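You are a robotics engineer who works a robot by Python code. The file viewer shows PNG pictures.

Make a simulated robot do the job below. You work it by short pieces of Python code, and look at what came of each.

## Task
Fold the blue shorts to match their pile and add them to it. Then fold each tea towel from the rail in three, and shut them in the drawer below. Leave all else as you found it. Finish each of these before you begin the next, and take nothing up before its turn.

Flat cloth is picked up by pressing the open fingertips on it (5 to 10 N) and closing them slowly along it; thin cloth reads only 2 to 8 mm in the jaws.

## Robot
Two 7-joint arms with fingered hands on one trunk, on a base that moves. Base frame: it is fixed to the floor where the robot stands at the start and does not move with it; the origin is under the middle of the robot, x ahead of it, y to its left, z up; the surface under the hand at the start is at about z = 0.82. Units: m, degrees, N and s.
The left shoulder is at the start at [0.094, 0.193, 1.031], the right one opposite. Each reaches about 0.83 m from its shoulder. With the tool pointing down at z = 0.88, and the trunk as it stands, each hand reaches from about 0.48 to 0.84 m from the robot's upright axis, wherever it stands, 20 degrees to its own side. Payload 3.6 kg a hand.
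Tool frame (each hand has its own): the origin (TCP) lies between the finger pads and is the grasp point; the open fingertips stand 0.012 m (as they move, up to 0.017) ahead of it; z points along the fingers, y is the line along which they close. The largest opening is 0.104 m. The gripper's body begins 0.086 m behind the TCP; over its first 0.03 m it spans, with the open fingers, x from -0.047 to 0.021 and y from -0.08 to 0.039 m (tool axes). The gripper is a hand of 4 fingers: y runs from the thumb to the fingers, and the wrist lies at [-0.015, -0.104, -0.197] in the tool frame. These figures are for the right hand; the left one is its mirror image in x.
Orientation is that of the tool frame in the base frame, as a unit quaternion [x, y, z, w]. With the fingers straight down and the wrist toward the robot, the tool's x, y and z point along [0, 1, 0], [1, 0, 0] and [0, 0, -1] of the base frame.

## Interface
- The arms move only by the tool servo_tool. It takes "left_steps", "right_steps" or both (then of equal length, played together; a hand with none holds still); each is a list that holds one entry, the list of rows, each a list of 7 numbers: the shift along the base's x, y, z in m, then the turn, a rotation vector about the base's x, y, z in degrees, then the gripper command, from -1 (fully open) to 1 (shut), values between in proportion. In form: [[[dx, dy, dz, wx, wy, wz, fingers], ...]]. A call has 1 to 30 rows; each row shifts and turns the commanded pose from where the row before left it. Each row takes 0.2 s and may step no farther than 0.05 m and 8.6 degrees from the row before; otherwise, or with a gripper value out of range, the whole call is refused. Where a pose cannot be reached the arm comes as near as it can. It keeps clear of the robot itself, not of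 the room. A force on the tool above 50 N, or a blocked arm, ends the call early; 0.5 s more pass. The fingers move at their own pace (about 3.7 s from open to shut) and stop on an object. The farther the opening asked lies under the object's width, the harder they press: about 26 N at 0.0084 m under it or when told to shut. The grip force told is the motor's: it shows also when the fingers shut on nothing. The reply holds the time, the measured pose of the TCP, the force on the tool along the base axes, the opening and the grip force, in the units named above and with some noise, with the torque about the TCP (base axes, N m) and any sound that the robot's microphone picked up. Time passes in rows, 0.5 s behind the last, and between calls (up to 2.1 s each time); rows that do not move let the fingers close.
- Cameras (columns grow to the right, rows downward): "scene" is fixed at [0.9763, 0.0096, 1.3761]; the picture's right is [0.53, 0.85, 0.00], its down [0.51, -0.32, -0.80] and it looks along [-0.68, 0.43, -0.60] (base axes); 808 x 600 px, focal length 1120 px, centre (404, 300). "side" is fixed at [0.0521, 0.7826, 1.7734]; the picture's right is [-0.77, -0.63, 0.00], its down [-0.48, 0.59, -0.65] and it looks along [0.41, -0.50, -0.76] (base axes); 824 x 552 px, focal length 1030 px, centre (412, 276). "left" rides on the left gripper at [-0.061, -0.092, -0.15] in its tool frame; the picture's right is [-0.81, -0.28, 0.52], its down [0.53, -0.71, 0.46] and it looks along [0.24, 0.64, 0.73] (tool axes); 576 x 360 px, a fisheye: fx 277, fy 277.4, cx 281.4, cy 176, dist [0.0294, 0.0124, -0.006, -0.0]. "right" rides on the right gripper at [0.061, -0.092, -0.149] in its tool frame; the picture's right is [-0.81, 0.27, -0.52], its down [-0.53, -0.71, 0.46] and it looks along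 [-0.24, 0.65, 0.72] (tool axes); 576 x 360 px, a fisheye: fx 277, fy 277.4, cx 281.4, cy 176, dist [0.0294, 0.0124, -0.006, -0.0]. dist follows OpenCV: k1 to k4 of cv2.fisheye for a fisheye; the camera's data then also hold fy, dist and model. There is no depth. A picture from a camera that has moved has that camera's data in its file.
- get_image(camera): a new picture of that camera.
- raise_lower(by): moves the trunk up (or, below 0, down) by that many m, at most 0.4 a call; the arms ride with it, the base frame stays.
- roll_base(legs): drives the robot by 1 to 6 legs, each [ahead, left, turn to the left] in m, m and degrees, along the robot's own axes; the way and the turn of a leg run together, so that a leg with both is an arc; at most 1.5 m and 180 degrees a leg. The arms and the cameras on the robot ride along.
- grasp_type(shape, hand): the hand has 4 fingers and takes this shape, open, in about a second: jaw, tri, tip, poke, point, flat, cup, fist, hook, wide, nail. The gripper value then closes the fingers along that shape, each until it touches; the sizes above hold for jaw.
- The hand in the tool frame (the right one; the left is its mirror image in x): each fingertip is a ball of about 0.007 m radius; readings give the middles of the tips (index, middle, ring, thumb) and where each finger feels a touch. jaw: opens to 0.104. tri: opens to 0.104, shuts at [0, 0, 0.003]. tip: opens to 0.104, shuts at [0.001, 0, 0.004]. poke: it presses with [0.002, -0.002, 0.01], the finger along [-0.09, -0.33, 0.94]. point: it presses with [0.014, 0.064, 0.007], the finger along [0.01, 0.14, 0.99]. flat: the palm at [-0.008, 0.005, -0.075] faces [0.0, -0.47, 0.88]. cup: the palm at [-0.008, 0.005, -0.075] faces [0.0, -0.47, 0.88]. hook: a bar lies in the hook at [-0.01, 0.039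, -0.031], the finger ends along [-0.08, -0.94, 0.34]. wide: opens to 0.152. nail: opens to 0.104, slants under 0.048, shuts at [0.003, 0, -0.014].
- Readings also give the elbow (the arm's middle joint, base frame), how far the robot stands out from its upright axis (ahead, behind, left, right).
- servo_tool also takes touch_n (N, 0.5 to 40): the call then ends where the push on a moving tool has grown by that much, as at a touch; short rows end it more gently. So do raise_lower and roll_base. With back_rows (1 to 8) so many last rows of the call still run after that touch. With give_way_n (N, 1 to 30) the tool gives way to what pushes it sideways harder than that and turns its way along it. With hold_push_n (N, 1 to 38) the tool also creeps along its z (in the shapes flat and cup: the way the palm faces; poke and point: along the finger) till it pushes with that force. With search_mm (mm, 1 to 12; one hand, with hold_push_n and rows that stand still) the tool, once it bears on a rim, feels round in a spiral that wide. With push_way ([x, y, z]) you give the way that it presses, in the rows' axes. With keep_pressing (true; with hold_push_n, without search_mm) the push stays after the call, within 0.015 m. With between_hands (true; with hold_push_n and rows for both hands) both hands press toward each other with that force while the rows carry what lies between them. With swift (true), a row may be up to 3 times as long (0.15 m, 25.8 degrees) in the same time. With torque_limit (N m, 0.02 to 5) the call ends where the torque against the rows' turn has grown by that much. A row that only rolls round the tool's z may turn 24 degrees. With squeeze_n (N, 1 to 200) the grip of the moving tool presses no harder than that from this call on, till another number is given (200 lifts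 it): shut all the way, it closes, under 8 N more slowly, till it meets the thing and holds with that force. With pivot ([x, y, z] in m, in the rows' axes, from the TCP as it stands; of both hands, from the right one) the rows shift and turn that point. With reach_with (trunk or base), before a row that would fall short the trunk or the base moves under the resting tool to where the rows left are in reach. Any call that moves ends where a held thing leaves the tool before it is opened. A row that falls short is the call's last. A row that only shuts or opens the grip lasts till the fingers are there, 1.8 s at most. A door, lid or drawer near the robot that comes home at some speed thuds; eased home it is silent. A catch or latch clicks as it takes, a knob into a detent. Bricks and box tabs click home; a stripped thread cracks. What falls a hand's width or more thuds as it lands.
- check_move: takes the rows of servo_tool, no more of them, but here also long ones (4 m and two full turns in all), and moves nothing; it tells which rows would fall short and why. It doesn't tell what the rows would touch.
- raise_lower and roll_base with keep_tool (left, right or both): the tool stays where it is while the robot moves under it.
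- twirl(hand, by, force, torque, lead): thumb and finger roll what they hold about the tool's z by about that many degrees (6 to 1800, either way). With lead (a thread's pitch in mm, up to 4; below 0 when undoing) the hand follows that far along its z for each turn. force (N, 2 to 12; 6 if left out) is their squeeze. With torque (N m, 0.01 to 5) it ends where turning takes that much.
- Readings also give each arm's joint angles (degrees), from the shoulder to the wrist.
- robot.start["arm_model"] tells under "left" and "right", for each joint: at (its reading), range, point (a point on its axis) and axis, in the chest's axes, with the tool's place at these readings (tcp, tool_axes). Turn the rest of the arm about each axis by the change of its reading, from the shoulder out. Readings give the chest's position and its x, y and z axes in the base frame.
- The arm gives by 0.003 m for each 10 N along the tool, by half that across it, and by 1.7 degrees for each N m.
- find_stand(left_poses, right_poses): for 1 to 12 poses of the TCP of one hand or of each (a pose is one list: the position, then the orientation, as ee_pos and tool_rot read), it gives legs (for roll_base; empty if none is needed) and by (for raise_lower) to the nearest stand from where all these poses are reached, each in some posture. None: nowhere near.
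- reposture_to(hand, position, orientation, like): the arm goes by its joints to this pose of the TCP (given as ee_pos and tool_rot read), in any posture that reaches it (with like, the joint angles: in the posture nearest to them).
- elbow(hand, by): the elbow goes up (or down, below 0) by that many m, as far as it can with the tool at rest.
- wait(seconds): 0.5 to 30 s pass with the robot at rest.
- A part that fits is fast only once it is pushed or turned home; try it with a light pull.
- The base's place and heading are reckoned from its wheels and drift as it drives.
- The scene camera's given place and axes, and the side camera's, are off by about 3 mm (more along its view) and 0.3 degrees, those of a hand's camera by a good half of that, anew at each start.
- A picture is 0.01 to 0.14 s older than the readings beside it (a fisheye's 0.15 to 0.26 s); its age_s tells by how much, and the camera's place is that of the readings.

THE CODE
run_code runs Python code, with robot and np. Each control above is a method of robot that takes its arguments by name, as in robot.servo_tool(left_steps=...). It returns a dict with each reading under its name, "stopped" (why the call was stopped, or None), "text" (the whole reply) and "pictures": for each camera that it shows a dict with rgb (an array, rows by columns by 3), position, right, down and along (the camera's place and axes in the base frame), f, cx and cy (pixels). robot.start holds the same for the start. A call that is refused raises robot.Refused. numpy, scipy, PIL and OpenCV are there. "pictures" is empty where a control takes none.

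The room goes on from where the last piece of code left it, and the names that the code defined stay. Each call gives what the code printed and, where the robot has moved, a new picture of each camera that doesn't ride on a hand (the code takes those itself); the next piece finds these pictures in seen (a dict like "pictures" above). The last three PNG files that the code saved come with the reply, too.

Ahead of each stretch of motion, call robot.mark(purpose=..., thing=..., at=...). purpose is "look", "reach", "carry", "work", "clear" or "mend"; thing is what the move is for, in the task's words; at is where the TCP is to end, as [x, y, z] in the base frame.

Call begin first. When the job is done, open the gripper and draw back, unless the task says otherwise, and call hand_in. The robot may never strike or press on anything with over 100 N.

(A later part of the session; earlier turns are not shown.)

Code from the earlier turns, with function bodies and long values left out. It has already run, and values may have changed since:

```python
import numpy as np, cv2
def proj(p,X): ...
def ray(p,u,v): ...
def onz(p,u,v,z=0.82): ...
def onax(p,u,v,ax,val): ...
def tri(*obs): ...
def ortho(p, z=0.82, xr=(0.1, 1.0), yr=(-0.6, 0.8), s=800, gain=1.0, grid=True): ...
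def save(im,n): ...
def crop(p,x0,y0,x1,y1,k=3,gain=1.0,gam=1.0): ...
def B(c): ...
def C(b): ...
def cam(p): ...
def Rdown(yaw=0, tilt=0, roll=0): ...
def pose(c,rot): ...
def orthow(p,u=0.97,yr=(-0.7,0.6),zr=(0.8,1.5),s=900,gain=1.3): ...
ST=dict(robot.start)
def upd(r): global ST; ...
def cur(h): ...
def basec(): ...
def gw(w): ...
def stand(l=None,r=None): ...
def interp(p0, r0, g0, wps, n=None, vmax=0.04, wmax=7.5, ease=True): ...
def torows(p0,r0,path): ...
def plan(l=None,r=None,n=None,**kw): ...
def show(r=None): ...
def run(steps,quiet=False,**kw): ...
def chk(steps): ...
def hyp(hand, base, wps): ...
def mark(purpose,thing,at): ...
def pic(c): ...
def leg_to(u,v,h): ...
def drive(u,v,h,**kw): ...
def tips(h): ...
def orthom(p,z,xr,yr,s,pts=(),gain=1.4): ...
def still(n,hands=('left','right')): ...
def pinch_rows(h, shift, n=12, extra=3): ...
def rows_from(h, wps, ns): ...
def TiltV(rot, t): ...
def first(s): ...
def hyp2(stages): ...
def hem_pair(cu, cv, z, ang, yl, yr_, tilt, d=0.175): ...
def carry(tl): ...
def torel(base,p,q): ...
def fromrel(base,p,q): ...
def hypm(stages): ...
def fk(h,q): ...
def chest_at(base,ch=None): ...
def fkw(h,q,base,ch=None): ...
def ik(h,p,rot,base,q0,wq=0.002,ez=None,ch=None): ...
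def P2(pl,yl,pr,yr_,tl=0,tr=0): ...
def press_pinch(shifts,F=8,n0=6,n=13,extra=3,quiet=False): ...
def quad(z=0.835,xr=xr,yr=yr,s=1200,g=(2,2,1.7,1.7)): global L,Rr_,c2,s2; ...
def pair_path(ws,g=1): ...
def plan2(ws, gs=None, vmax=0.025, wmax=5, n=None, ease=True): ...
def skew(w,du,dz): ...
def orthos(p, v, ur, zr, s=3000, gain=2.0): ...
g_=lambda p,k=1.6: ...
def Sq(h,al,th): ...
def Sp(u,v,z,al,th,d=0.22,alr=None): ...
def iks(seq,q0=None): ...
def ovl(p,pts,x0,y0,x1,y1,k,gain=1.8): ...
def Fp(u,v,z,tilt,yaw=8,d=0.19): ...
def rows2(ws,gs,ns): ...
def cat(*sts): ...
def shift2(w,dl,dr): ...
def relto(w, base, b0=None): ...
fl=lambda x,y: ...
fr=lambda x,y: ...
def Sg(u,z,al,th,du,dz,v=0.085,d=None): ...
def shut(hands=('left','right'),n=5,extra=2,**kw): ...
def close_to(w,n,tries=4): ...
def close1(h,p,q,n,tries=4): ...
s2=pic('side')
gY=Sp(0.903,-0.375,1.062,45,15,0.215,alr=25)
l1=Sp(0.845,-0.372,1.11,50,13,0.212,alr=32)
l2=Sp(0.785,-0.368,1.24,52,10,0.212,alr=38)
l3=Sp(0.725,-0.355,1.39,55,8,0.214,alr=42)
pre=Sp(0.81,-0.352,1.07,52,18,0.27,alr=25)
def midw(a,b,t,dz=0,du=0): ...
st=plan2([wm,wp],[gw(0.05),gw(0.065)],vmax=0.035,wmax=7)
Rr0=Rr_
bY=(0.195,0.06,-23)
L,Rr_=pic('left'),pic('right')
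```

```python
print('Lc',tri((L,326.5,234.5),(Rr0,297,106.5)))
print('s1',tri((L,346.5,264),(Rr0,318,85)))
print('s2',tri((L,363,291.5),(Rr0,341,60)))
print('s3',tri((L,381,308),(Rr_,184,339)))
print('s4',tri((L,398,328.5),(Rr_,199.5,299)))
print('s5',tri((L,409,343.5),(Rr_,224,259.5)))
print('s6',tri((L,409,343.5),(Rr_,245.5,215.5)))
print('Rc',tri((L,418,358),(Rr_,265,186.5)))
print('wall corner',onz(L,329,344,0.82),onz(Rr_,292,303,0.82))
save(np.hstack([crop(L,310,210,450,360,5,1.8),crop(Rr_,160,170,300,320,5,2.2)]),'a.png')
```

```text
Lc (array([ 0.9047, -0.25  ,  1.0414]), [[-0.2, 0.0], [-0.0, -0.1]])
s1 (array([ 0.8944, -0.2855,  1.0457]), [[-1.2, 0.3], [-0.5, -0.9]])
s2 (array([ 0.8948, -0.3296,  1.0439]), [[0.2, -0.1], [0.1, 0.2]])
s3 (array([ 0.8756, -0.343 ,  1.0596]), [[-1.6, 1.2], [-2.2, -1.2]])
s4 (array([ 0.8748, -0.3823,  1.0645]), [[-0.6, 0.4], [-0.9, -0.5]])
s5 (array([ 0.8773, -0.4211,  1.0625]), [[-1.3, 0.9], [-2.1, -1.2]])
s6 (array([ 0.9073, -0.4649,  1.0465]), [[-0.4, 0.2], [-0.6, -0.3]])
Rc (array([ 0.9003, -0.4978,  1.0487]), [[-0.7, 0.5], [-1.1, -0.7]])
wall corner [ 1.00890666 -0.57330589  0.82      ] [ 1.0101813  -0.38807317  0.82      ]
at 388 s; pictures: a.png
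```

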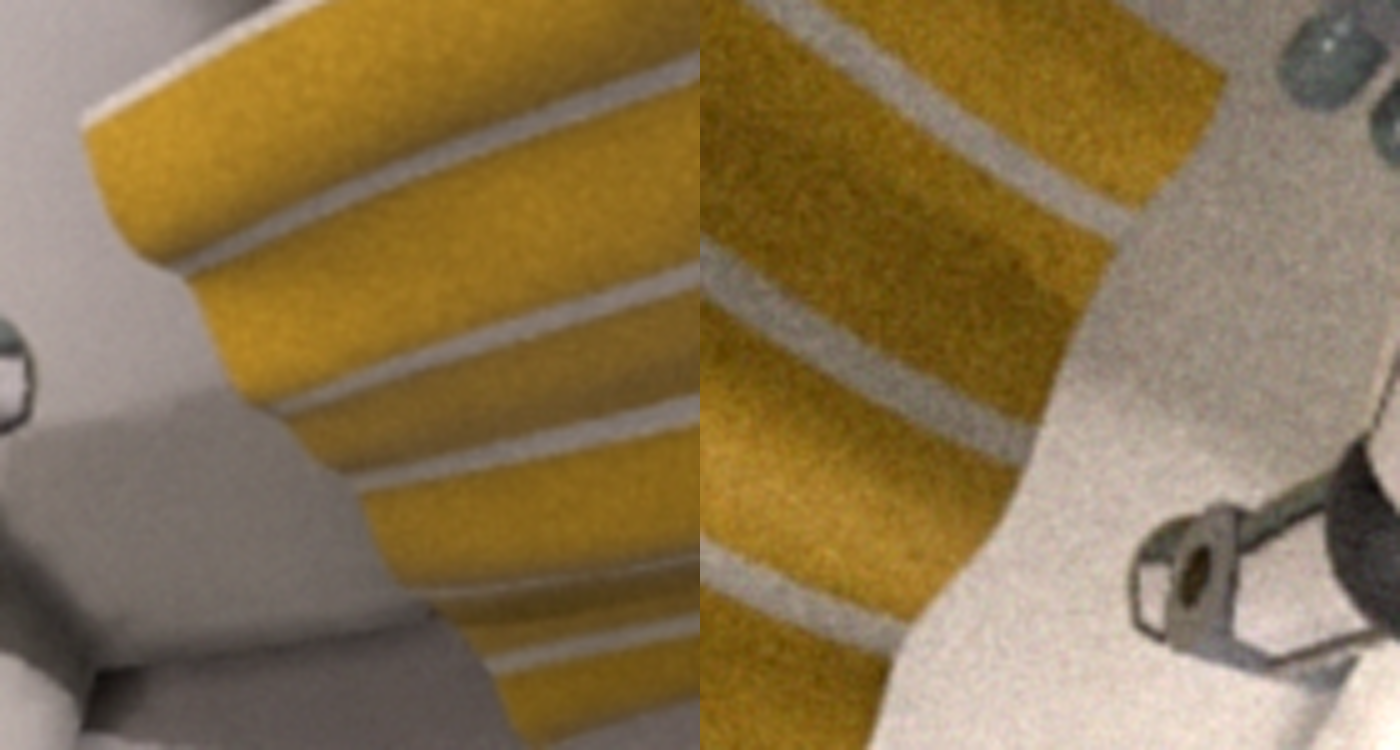

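```python
gY=(np.array([0.898,-0.270,1.061]),Sq('left',50,15),np.array([0.904,-0.479,1.066]),Sq('right',27,15))
a1=shift2(gY,(-0.035,0.036,0.004),(-0.04,0.0,0.002))
st=plan2([a1,gY],[gw(0.065),gw(0.065)],vmax=0.02,wmax=4)
t=chk(st)
if t.startswith('every'):
    mark('reach','yellow tea towel',gY[0])
    r=run(st)
    L,Rr_=pic('left'),pic('right')
    save(np.vstack([crop(L,0,0,576,360,2,1.4),crop(Rr_,0,0,576,360,2,1.9)]),'a.png')
```

```text
check: every row is in reach
left fingertips at the last pose, as now bent (base frame): [[0.951, 0.152, 1.059], [0.947, 0.15, 1.042], [0.94, 0.151, 1.026], [0.916, 0.082, 1.069]]
right fingertips at the last pose, as now bent (base frame): [[1.053, -0.091, 1.067], [1.049, -0.093, 1.05], [1.044, -0.098, 1.035], [0.992, -0.043, 1.069]]
   left joints allow a turn about the tool's z of [180.0, -90.0]
   right joints allow a turn about the tool's z of [20.0, -20.0]
left [ 0.8978 -0.2701  1.0621] y [ 0.74  0.64 -0.2 ] z [ 0.62 -0.77 -0.17] F [-0.2 -0.5  0.8] w 0.0646 gf 0.1 q [115.4, 3.1, -58.8, 71.4, 0.5, -78.2, 153.9] elb [0.63 0.08 0.99]
right [ 0.9037 -0.4795  1.0669] y [ 0.44 -0.89 -0.12] z [ 0.86  0.46 -0.23] F [2.2 0.2 0.6] w 0.0629 gf 0.1 q [126.0, 29.3, -66.8, 40.3, 78.9, -29.7, 80.3] elb [ 0.42 -0.38  1.05]
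base [  0.19   0.06 -22.7 ] chest [0.263 0.03  1.047] t 390.3
at 390 s; pictures: scene, side, a.png
```

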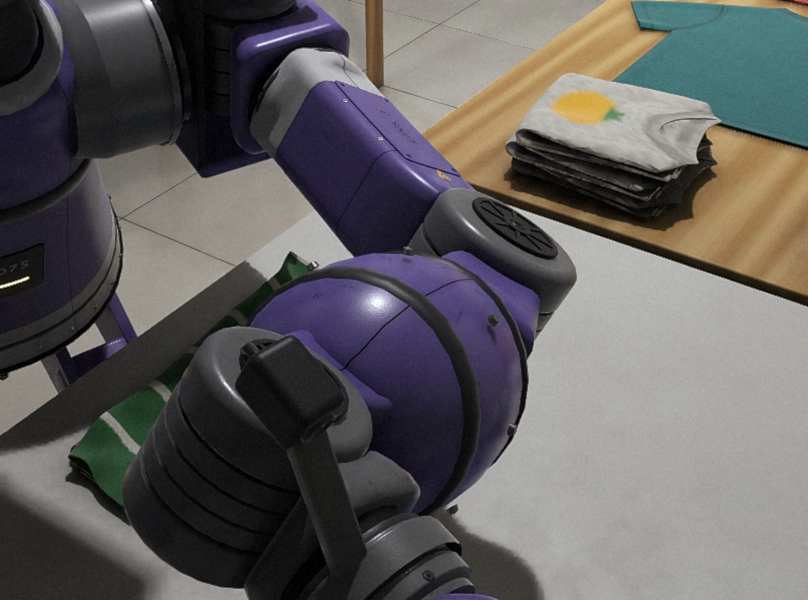

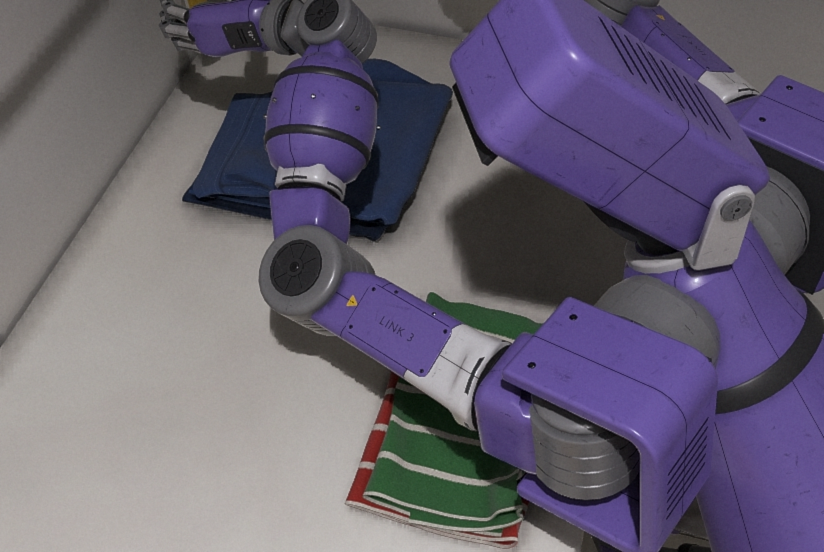

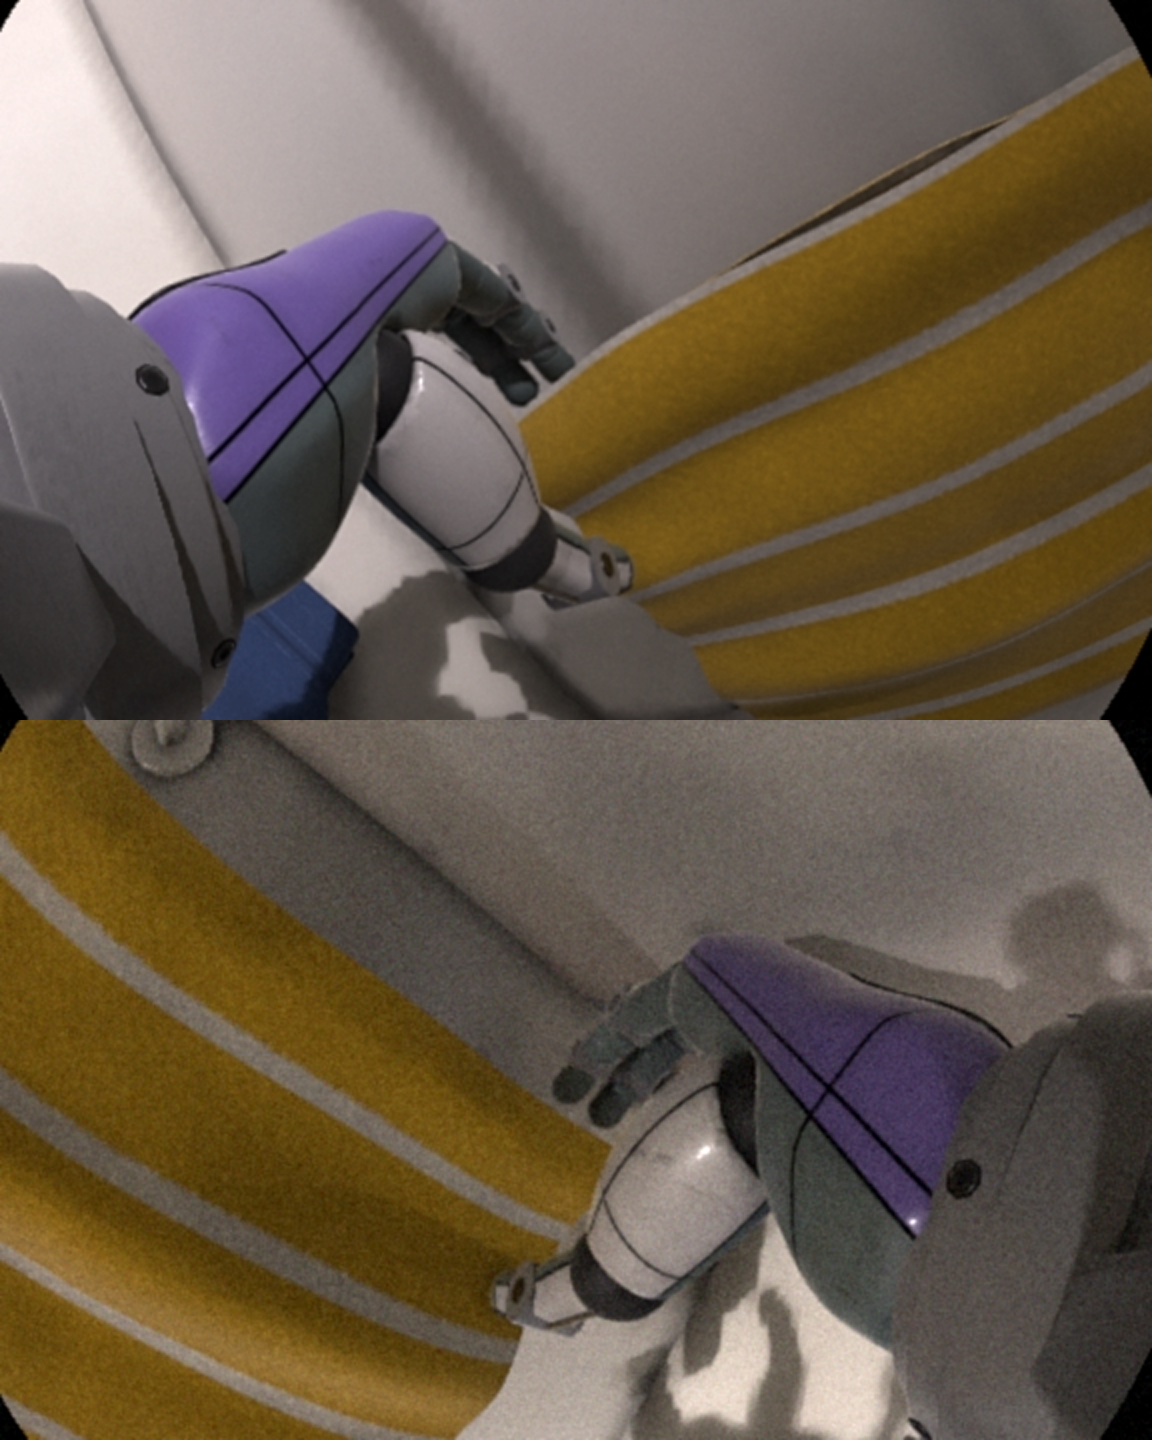

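```python
r=close_to(gY,11)
L,Rr_=pic('left'),pic('right')
save(np.vstack([crop(L,120,60,480,360,3,1.4),crop(Rr_,100,60,460,360,3,1.9)]),'a.png')
print({k:ST[k] for k in ST if 'touch' in k or 'feel' in k})
```

```text
0 None [(0.0036, 26.3), (0.0, 26.1)]
   left_mean force [0.07, -0.53, 0.84]
   right_mean force [1.69, 1.17, 0.42]
   left joints allow a turn about the tool's z of [180.0, -90.0]
   right joints allow a turn about the tool's z of [20.0, -20.0]
left [ 0.8978 -0.2701  1.0605] y [ 0.74  0.64 -0.2 ] z [ 0.62 -0.77 -0.17] F [-0.2 -0.6  0.8] w 0.0036 gf 26.3 q [115.2, 3.1, -58.8, 71.4, 0.4, -78.1, 153.9] elb [0.63 0.08 0.99]
right [ 0.9036 -0.4774  1.0655] y [ 0.44 -0.89 -0.12] z [ 0.86  0.45 -0.23] F [1.9 0.1 0.3] w 0.0 gf 26.1 q [125.8, 29.6, -67.1, 41.4, 77.9, -29.5, 81.8] elb [ 0.42 -0.38  1.05]
base [  0.19    0.062 -22.5  ] chest [0.263 0.03  1.047] t 396.6
{'left_touch': [[-0.0062, 0.013, 0.0127], None, None, None], 'right_touch': [[0.0109, 0.0117, 0.0123], None, None, None]}
at 397 s; pictures: scene, side, a.png
```

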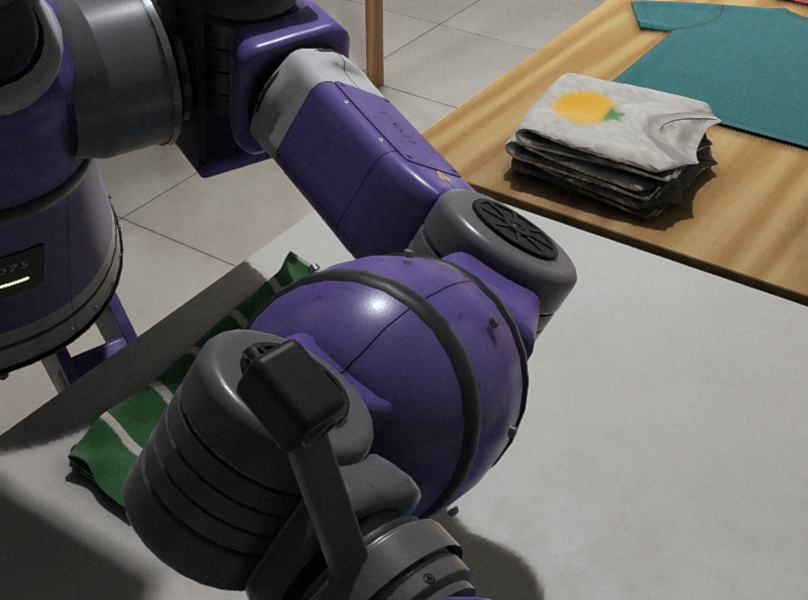

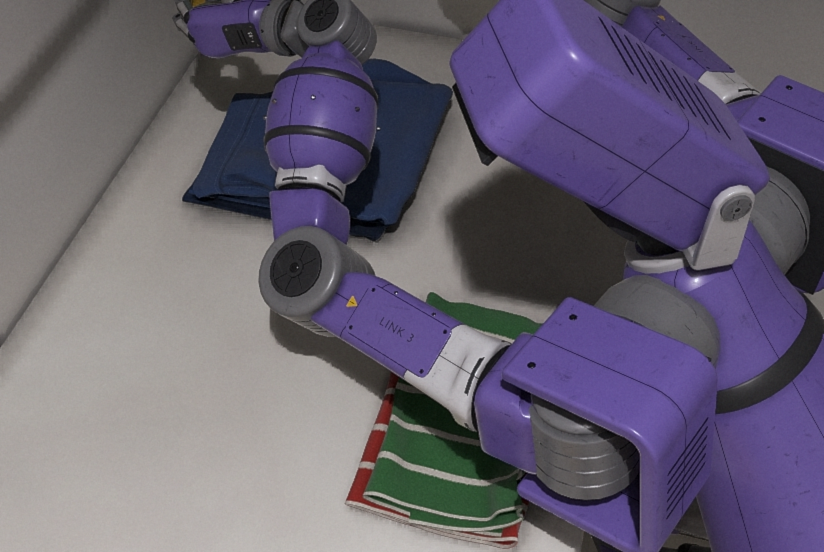

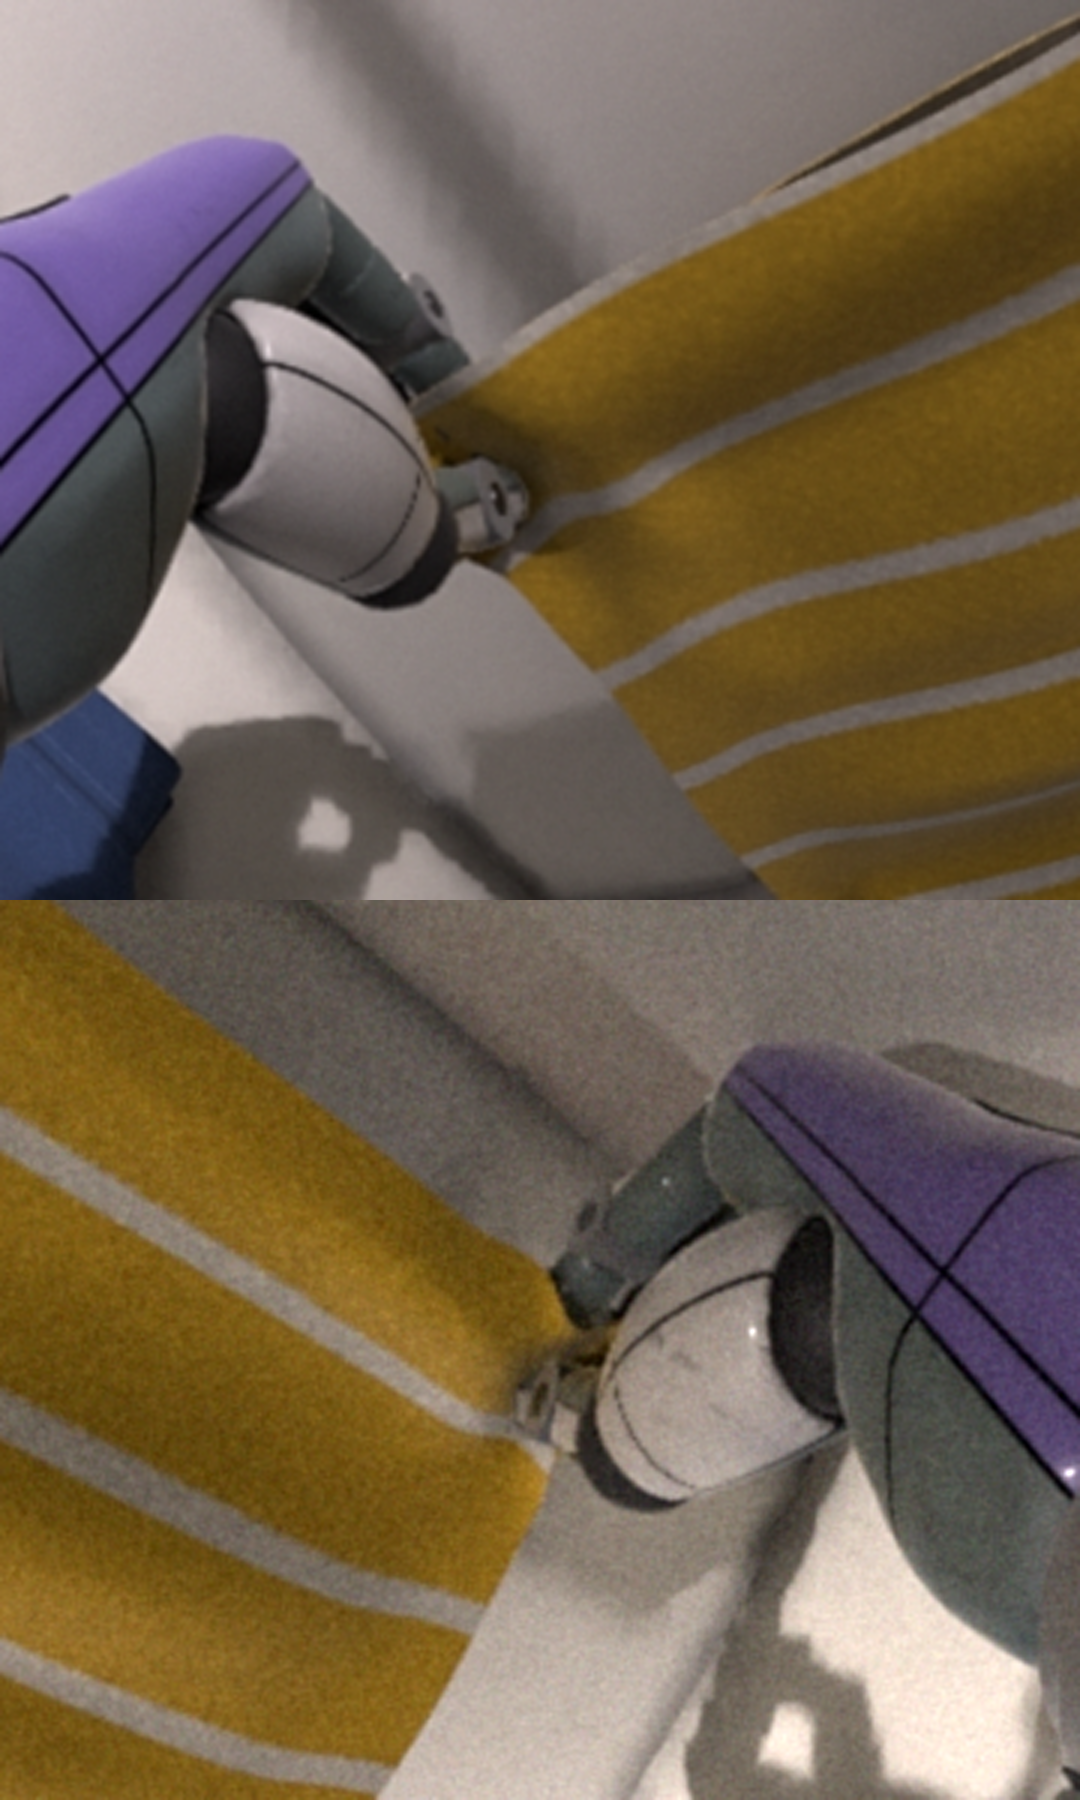

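```python
l1=Sp(0.845,-0.370,1.11,52,13,0.205,alr=30)
l2=Sp(0.785,-0.358,1.24,55,10,0.205,alr=35)
l3=Sp(0.725,-0.342,1.39,58,8,0.206,alr=40)
iks([(tuple(basec().round(3).tolist()),[l1,l2,l3])])
st=plan2([l1,l2,l3],[1,1,1],vmax=0.03,wmax=5)
t=chk(st)
if t.startswith('every'):
    mark('carry','yellow tea towel',l3[0])
    r=run(st)
    L,Rr_=pic('left'),pic('right')
    save(np.vstack([crop(L,0,0,576,360,2,1.4),crop(Rr_,0,0,576,360,2,1.6)]),'a.png')
```

```text
(0.19, 0.062, -22.5) [ 0.84 -0.37  1.11] [118, 3, -57, 82, 2, -87, 152] e0.0 el[0.64 0.08 1.  ] | [127, 43, -66, 61, 76, -34, 90] e0.0 el[ 0.36 -0.42  1.05]
(0.19, 0.062, -22.5) [ 0.78 -0.36  1.24] [131, 0, -51, 84, 9, -96, 144] e0.0 el[0.63 0.07 1.08] | [138, 45, -60, 62, 86, -48, 83] e0.0 el[ 0.34 -0.43  1.09]
(0.19, 0.062, -22.5) [ 0.72 -0.34  1.39] [152, -6, -43, 68, 17, -97, 135] e0.0 el[0.58 0.05 1.18] | [159, 34, -56, 35, 92, -65, 69] e0.0 el[ 0.35 -0.38  1.19]
check: every row is in reach
left fingertips at the last pose, as now bent (base frame): [[0.77, 0.085, 1.393], [0.763, 0.081, 1.378], [0.758, 0.079, 1.362], [0.76, 0.078, 1.391]]
right fingertips at the last pose, as now bent (base frame): [[0.854, -0.11, 1.396], [0.85, -0.113, 1.378], [0.842, -0.113, 1.362], [0.846, -0.114, 1.389]]
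   left joints allow a turn about the tool's z of [210.0, -20.0]
   right joints allow a turn about the tool's z of [10.0, -70.0]
left [ 0.7251 -0.2391  1.3898] y [ 0.84  0.53 -0.12] z [ 0.52 -0.85 -0.07] F [-0.1 -0.2  0.3] w 0.0034 gf 25.2 q [154.0, -1.8, -49.6, 70.2, 24.2, -96.3, 140.0] elb [0.59 0.07 1.2 ]
right [ 0.7255 -0.4455  1.3899] y [ 0.63 -0.77 -0.09] z [ 0.76  0.64 -0.1 ] F [2.6 0.4 0.3] w 0.0 gf 25.6 q [157.7, 35.3, -56.4, 38.2, 92.3, -64.4, 71.4] elb [ 0.35 -0.39  1.19]
base [  0.19    0.062 -22.5  ] chest [0.263 0.03  1.046] t 403.5
at 404 s; pictures: scene, side, a.png
```

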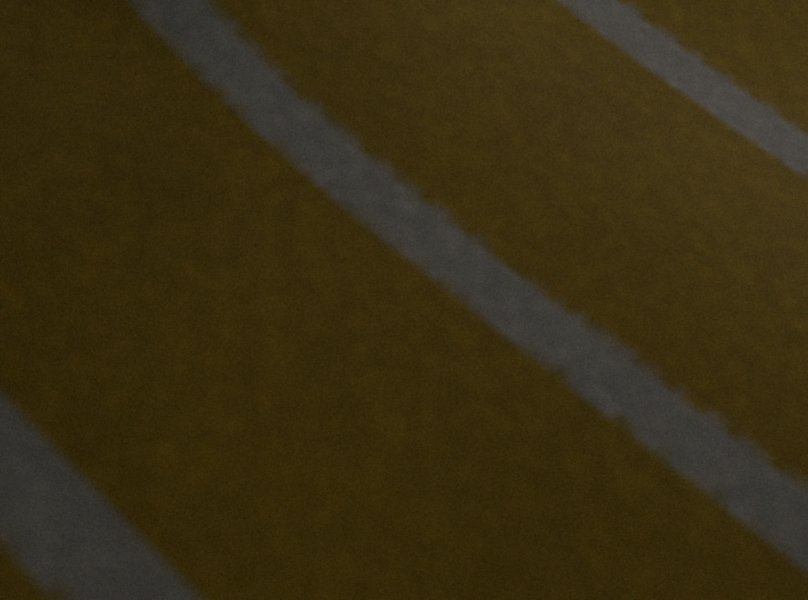

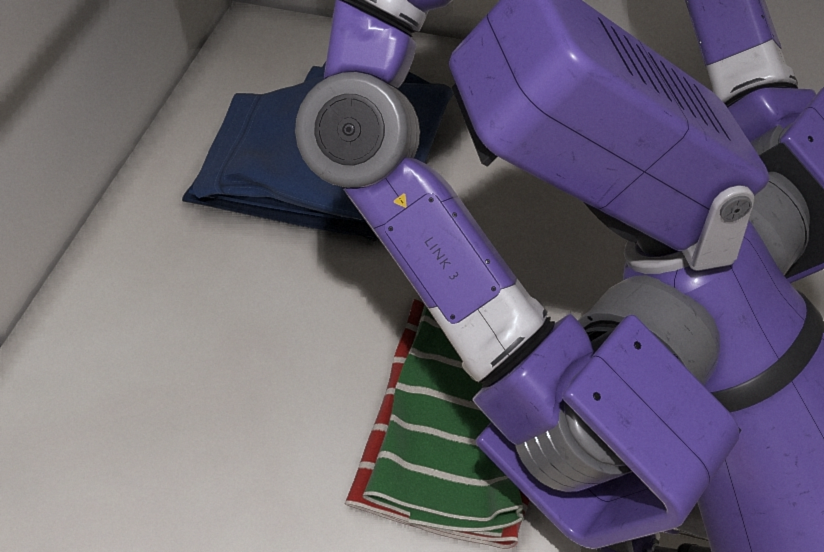

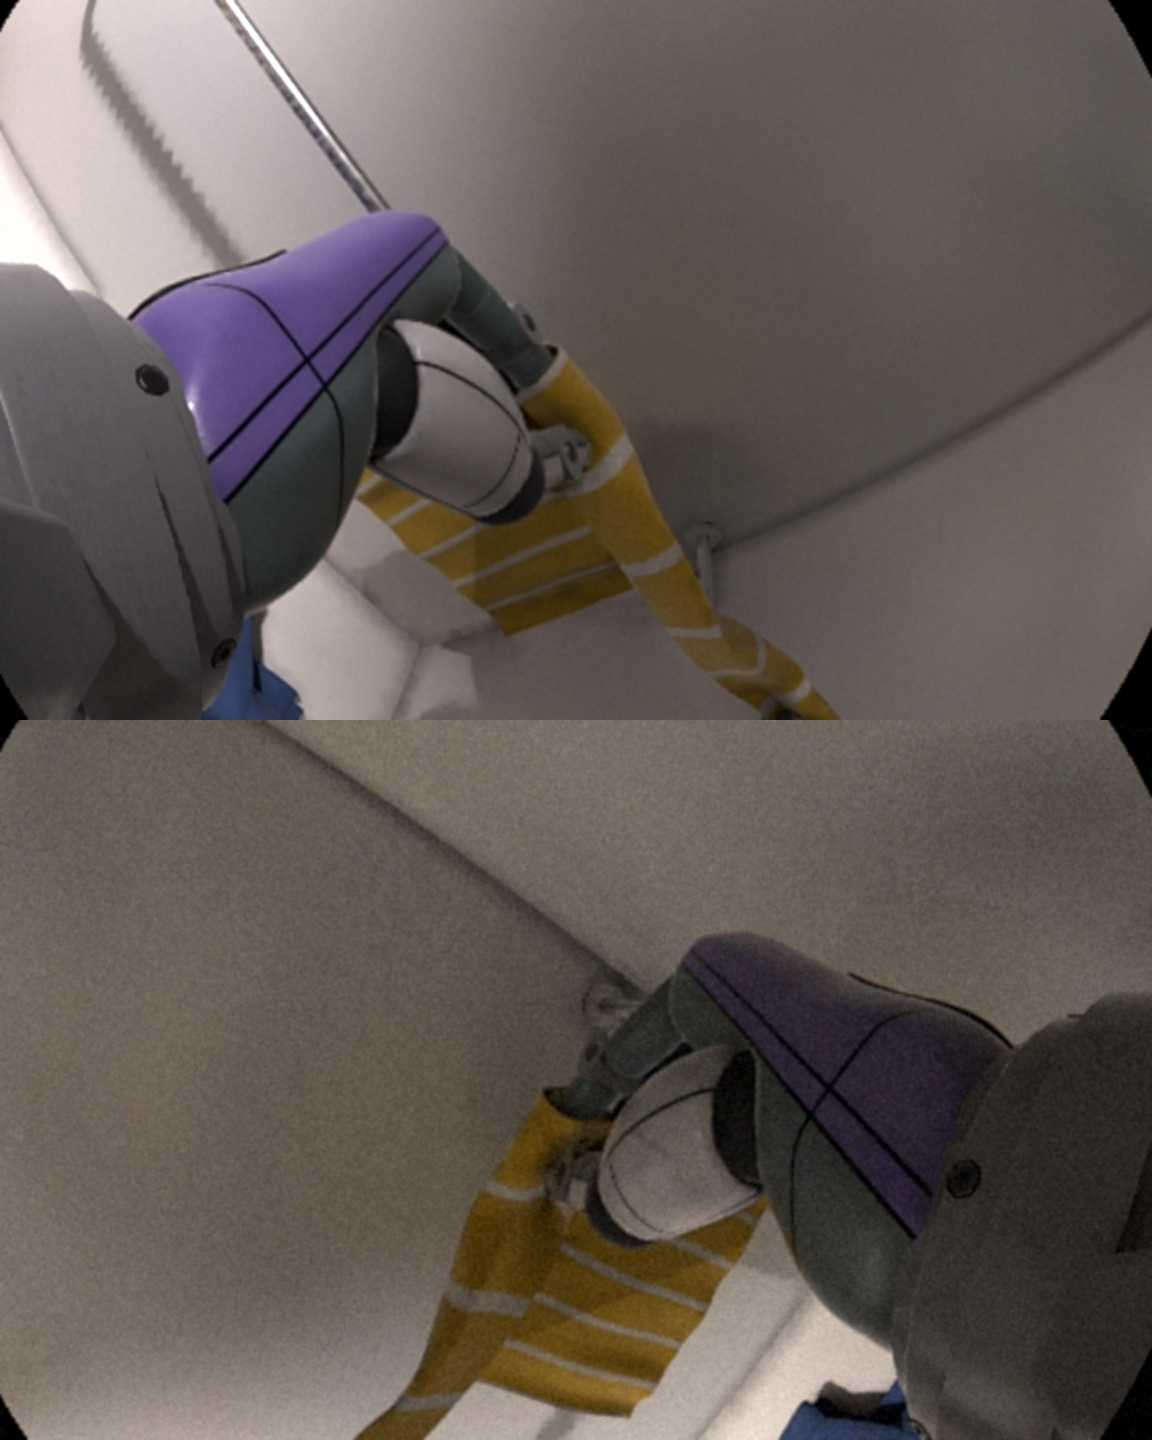

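```python
mark('carry','yellow tea towel',[0.53,-0.22,1.39])
r=drive(-0.01,0.075,-22.5)
L,Rr_=pic('left'),pic('right')
save(np.vstack([crop(L,0,0,576,360,2,1.4),crop(Rr_,0,0,576,360,2,1.6)]),'a.png')
```

```text
left [ 0.5216 -0.2249  1.3901] y [ 0.84  0.53 -0.12] z [ 0.52 -0.85 -0.07] F [-0.  -0.3  0.5] w 0.0034 gf 26.1 q [154.0, -1.8, -49.6, 70.2, 24.2, -96.3, 140.1] elb [0.38 0.08 1.2 ]
right [ 0.5215 -0.4311  1.3905] y [ 0.63 -0.77 -0.09] z [ 0.76  0.64 -0.1 ] F [2.5 1.1 0.6] w 0.0 gf 25.5 q [157.7, 35.3, -56.4, 38.3, 92.3, -64.4, 71.5] elb [ 0.14 -0.37  1.19]
base [-1.10e-02  7.50e-02 -2.25e+01] chest [0.06  0.045 1.046] t 406.0
at 407 s; pictures: scene, side, a.png
```

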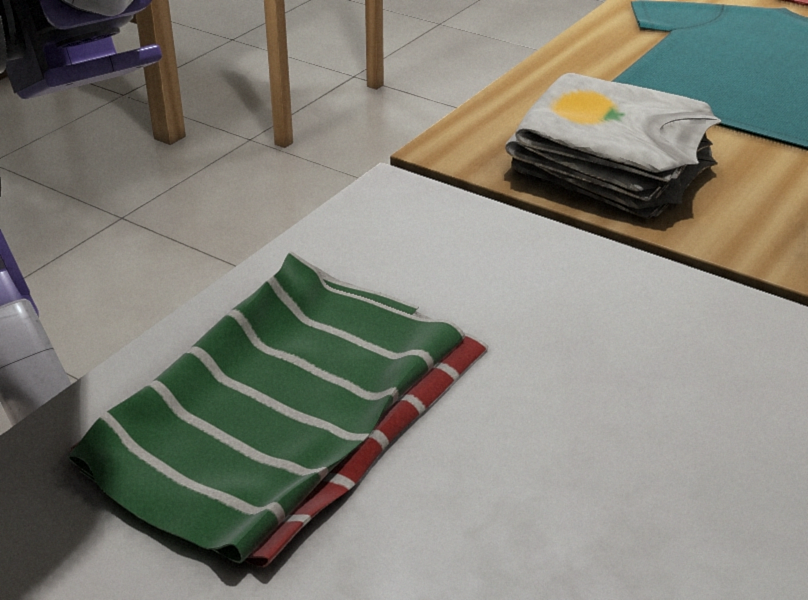

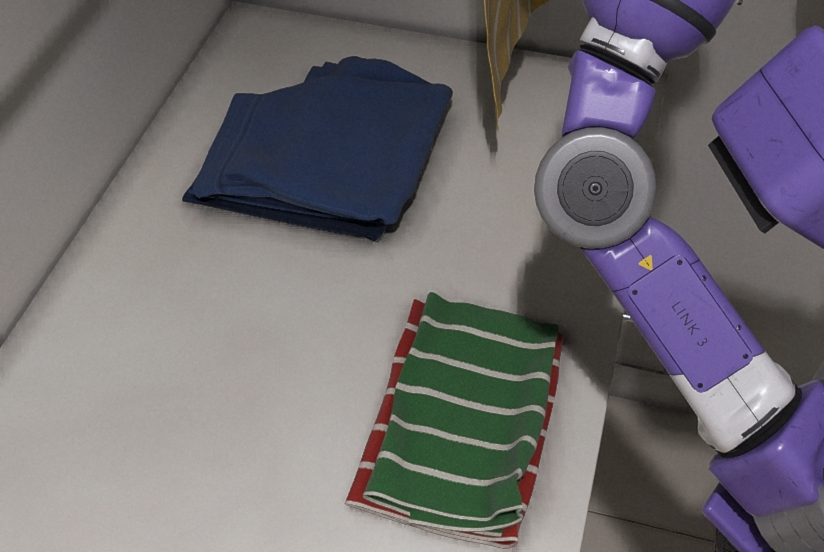

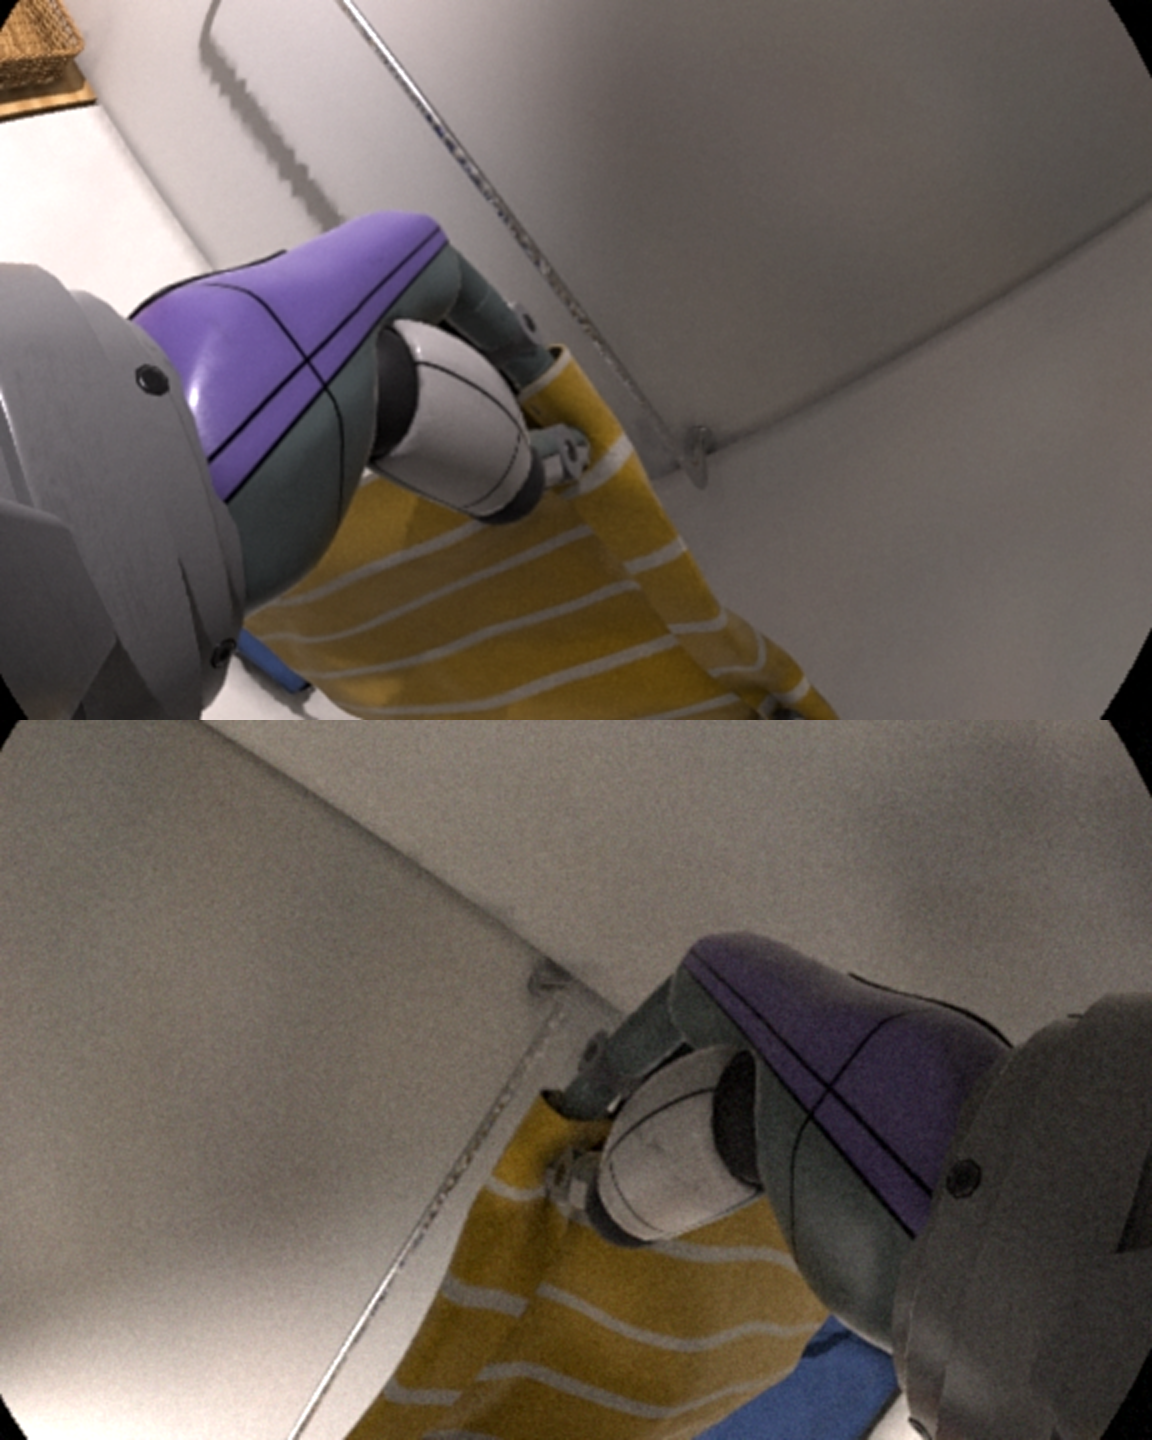

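```python
hov=Sp(0.35,0.078,1.32,66,15,0.206)
mark('carry','yellow tea towel',hov[0])
r=drive(-0.05,0.08,0)
c0=cur('left')+cur('right')
wm=midw(c0,hov,0.5,dz=0.015)
iks([(tuple(basec().round(3).tolist()),[wm,hov])])
st=plan2([hov],[1],vmax=0.025,wmax=4)
t=chk(st)
```

```text
left [0.5579 0.008  1.3898] y [ 0.57  0.81 -0.12] z [ 0.81 -0.58 -0.07] F [-0.2 -0.4  0.2] w 0.0031 gf 25.8 q [153.9, -1.8, -49.6, 70.2, 24.2, -96.3, 140.0] elb [0.31 0.24 1.2 ]
right [ 0.6371 -0.1825  1.3901] y [ 0.88 -0.47 -0.09] z [ 0.46  0.88 -0.1 ] F [1.9 1.6 0.3] w 0.0 gf 25.5 q [157.7, 35.3, -56.4, 38.3, 92.3, -64.3, 71.5] elb [ 0.26 -0.27  1.19]
base [-0.049  0.085 -0.2  ] chest [0.028 0.08  1.046] t 409.2
(-0.049, 0.085, -0.2) [ 0.47 -0.    1.37] [147, 14, -33, 101, 43, -109, 137] e0.0 el[0.32 0.34 1.16] | [157, 54, -56, 89, 90, -70, 111] e0.0 el[ 0.21 -0.35  1.15]
(-0.049, 0.085, -0.2) [0.35 0.08 1.32] [138, 29, -12, 121, 73, -115, 140] e0.0 el[0.31 0.42 1.12] | [163, 61, -53, 120, 94, -78, 142] e0.0 el[ 0.17 -0.37  1.15]
check: every row is in reach
left fingertips at the last pose, as now bent (base frame): [[0.259, 0.314, 1.323], [0.25, 0.311, 1.307], [0.243, 0.308, 1.292], [0.247, 0.31, 1.32]]
right fingertips at the last pose, as now bent (base frame): [[0.34, 0.124, 1.325], [0.336, 0.122, 1.307], [0.326, 0.118, 1.293], [0.334, 0.118, 1.318]]
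at 410 s; pictures: scene, side
```

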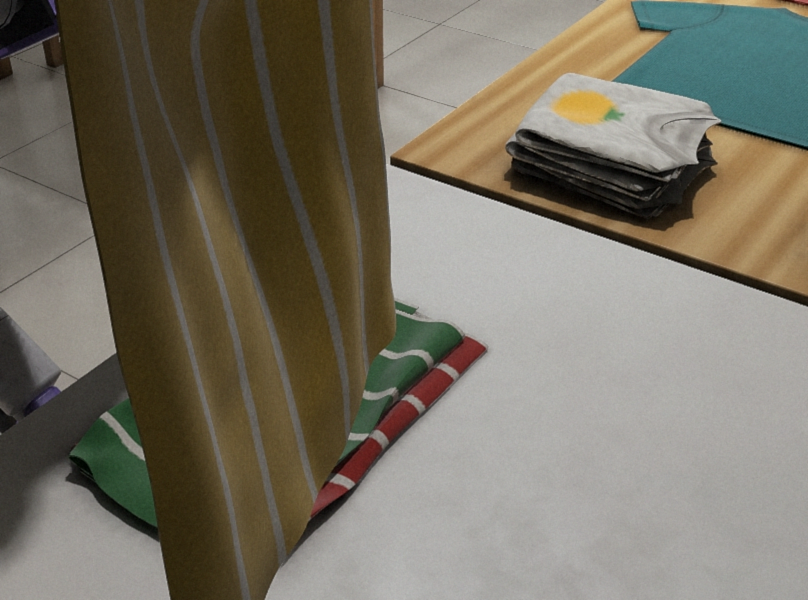

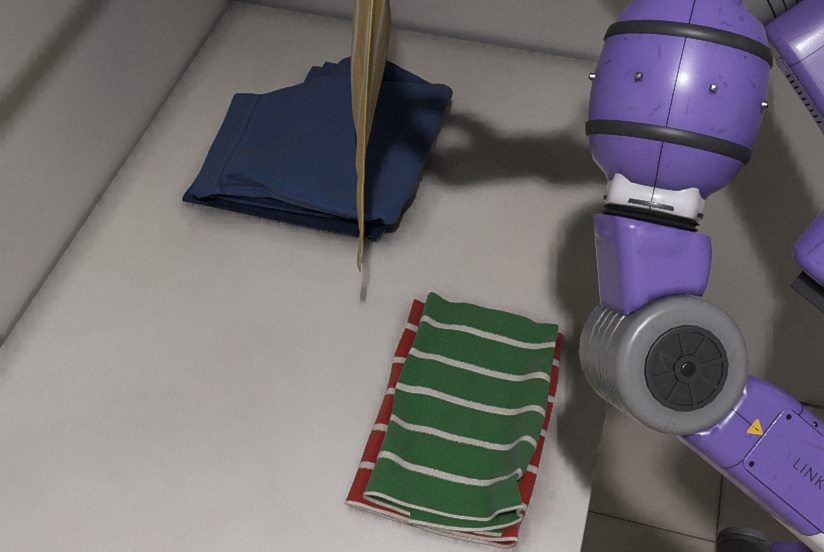

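```python
s2=pic('side'); c2=pic('scene')
print(tri((s2,359,270),(c2,395.5,341)))
save(np.hstack([crop(c2,100,250,450,600,3,2.2),crop(s2,300,0,420,350,3,1.6)]),'a.png')
pl,pr=cur('left')[0],cur('right')[0]
n=np.cross(pl-pr,[0,0,1]); n/=np.linalg.norm(n)
def onplane(p,u,v,p0,n):
    d=ray(p,u,v); return (p['position']+d*((p0-p['position'])@n)/(d@n)).round(3)
X=tri((s2,359,270),(c2,395.5,341))[0]
for px in [(395.5,341),(347,432),(313,500),(283,563)]: print(onplane(c2,*px,X,n))
```

```text
(array([0.6061, 0.0314, 0.9678]), [[-0.7, 0.1], [-1.4, -0.1]])
[0.605 0.035 0.965]
[ 0.649 -0.072  0.998]
[ 0.672 -0.128  1.014]
[ 0.689 -0.169  1.024]
at 413 s; pictures: a.png
```

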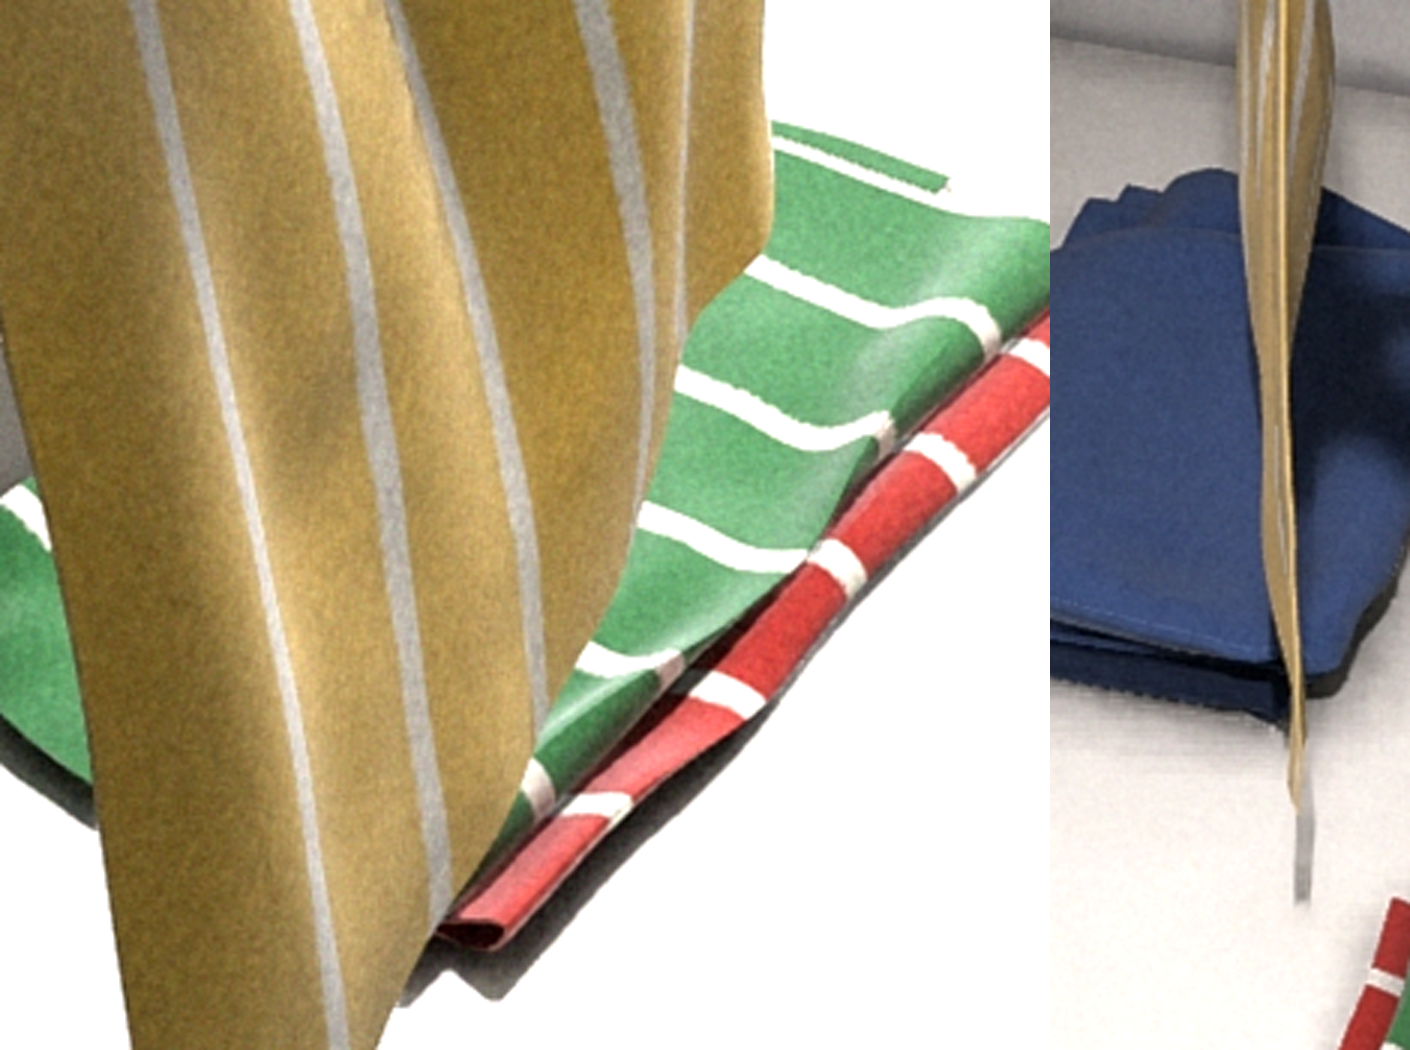

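```python
hov=Sp(0.365,0.078,1.31,66,15,0.206)
st=plan2([hov],[1],vmax=0.022,wmax=4)
t=chk(st)
if t.startswith('every'):
    mark('carry','yellow tea towel',hov[0])
    r=run(st)
    s2=pic('side'); c2=pic('scene')
    L,Rr_=pic('left'),pic('right')
    save(np.vstack([crop(L,0,0,576,360,2,1.4),crop(Rr_,0,0,576,360,2,1.6)]),'a.png')
```

```text
check: every row is in reach
left fingertips at the last pose, as now bent (base frame): [[0.273, 0.32, 1.312], [0.264, 0.317, 1.296], [0.257, 0.314, 1.281], [0.261, 0.316, 1.309]]
right fingertips at the last pose, as now bent (base frame): [[0.354, 0.13, 1.314], [0.349, 0.128, 1.297], [0.34, 0.124, 1.282], [0.348, 0.124, 1.307]]
   left joints allow a turn about the tool's z of [90.0, -40.0]
   right joints allow a turn about the tool's z of [60.0, -360.0]
left [0.3654 0.1808 1.309 ] y [ 0.88  0.4  -0.24] z [ 0.39 -0.91 -0.1 ] F [ 0.7  0.  -0.5] w 0.0031 gf 25.9 q [138.3, 43.4, -22.3, 122.1, 79.6, -98.5, 140.9] elb [0.27 0.48 1.11]
right [ 0.3649 -0.0251  1.3091] y [ 0.88 -0.41 -0.24] z [ 0.39  0.91 -0.11] F [2.1 2.1 0.3] w 0.0 gf 25.6 q [152.8, 58.0, -44.2, 121.9, 88.7, -80.8, 142.2] elb [ 0.2  -0.37  1.14]
base [-0.049  0.085 -0.2  ] chest [0.028 0.08  1.046] t 417.3
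at 418 s; pictures: scene, side, a.png
```

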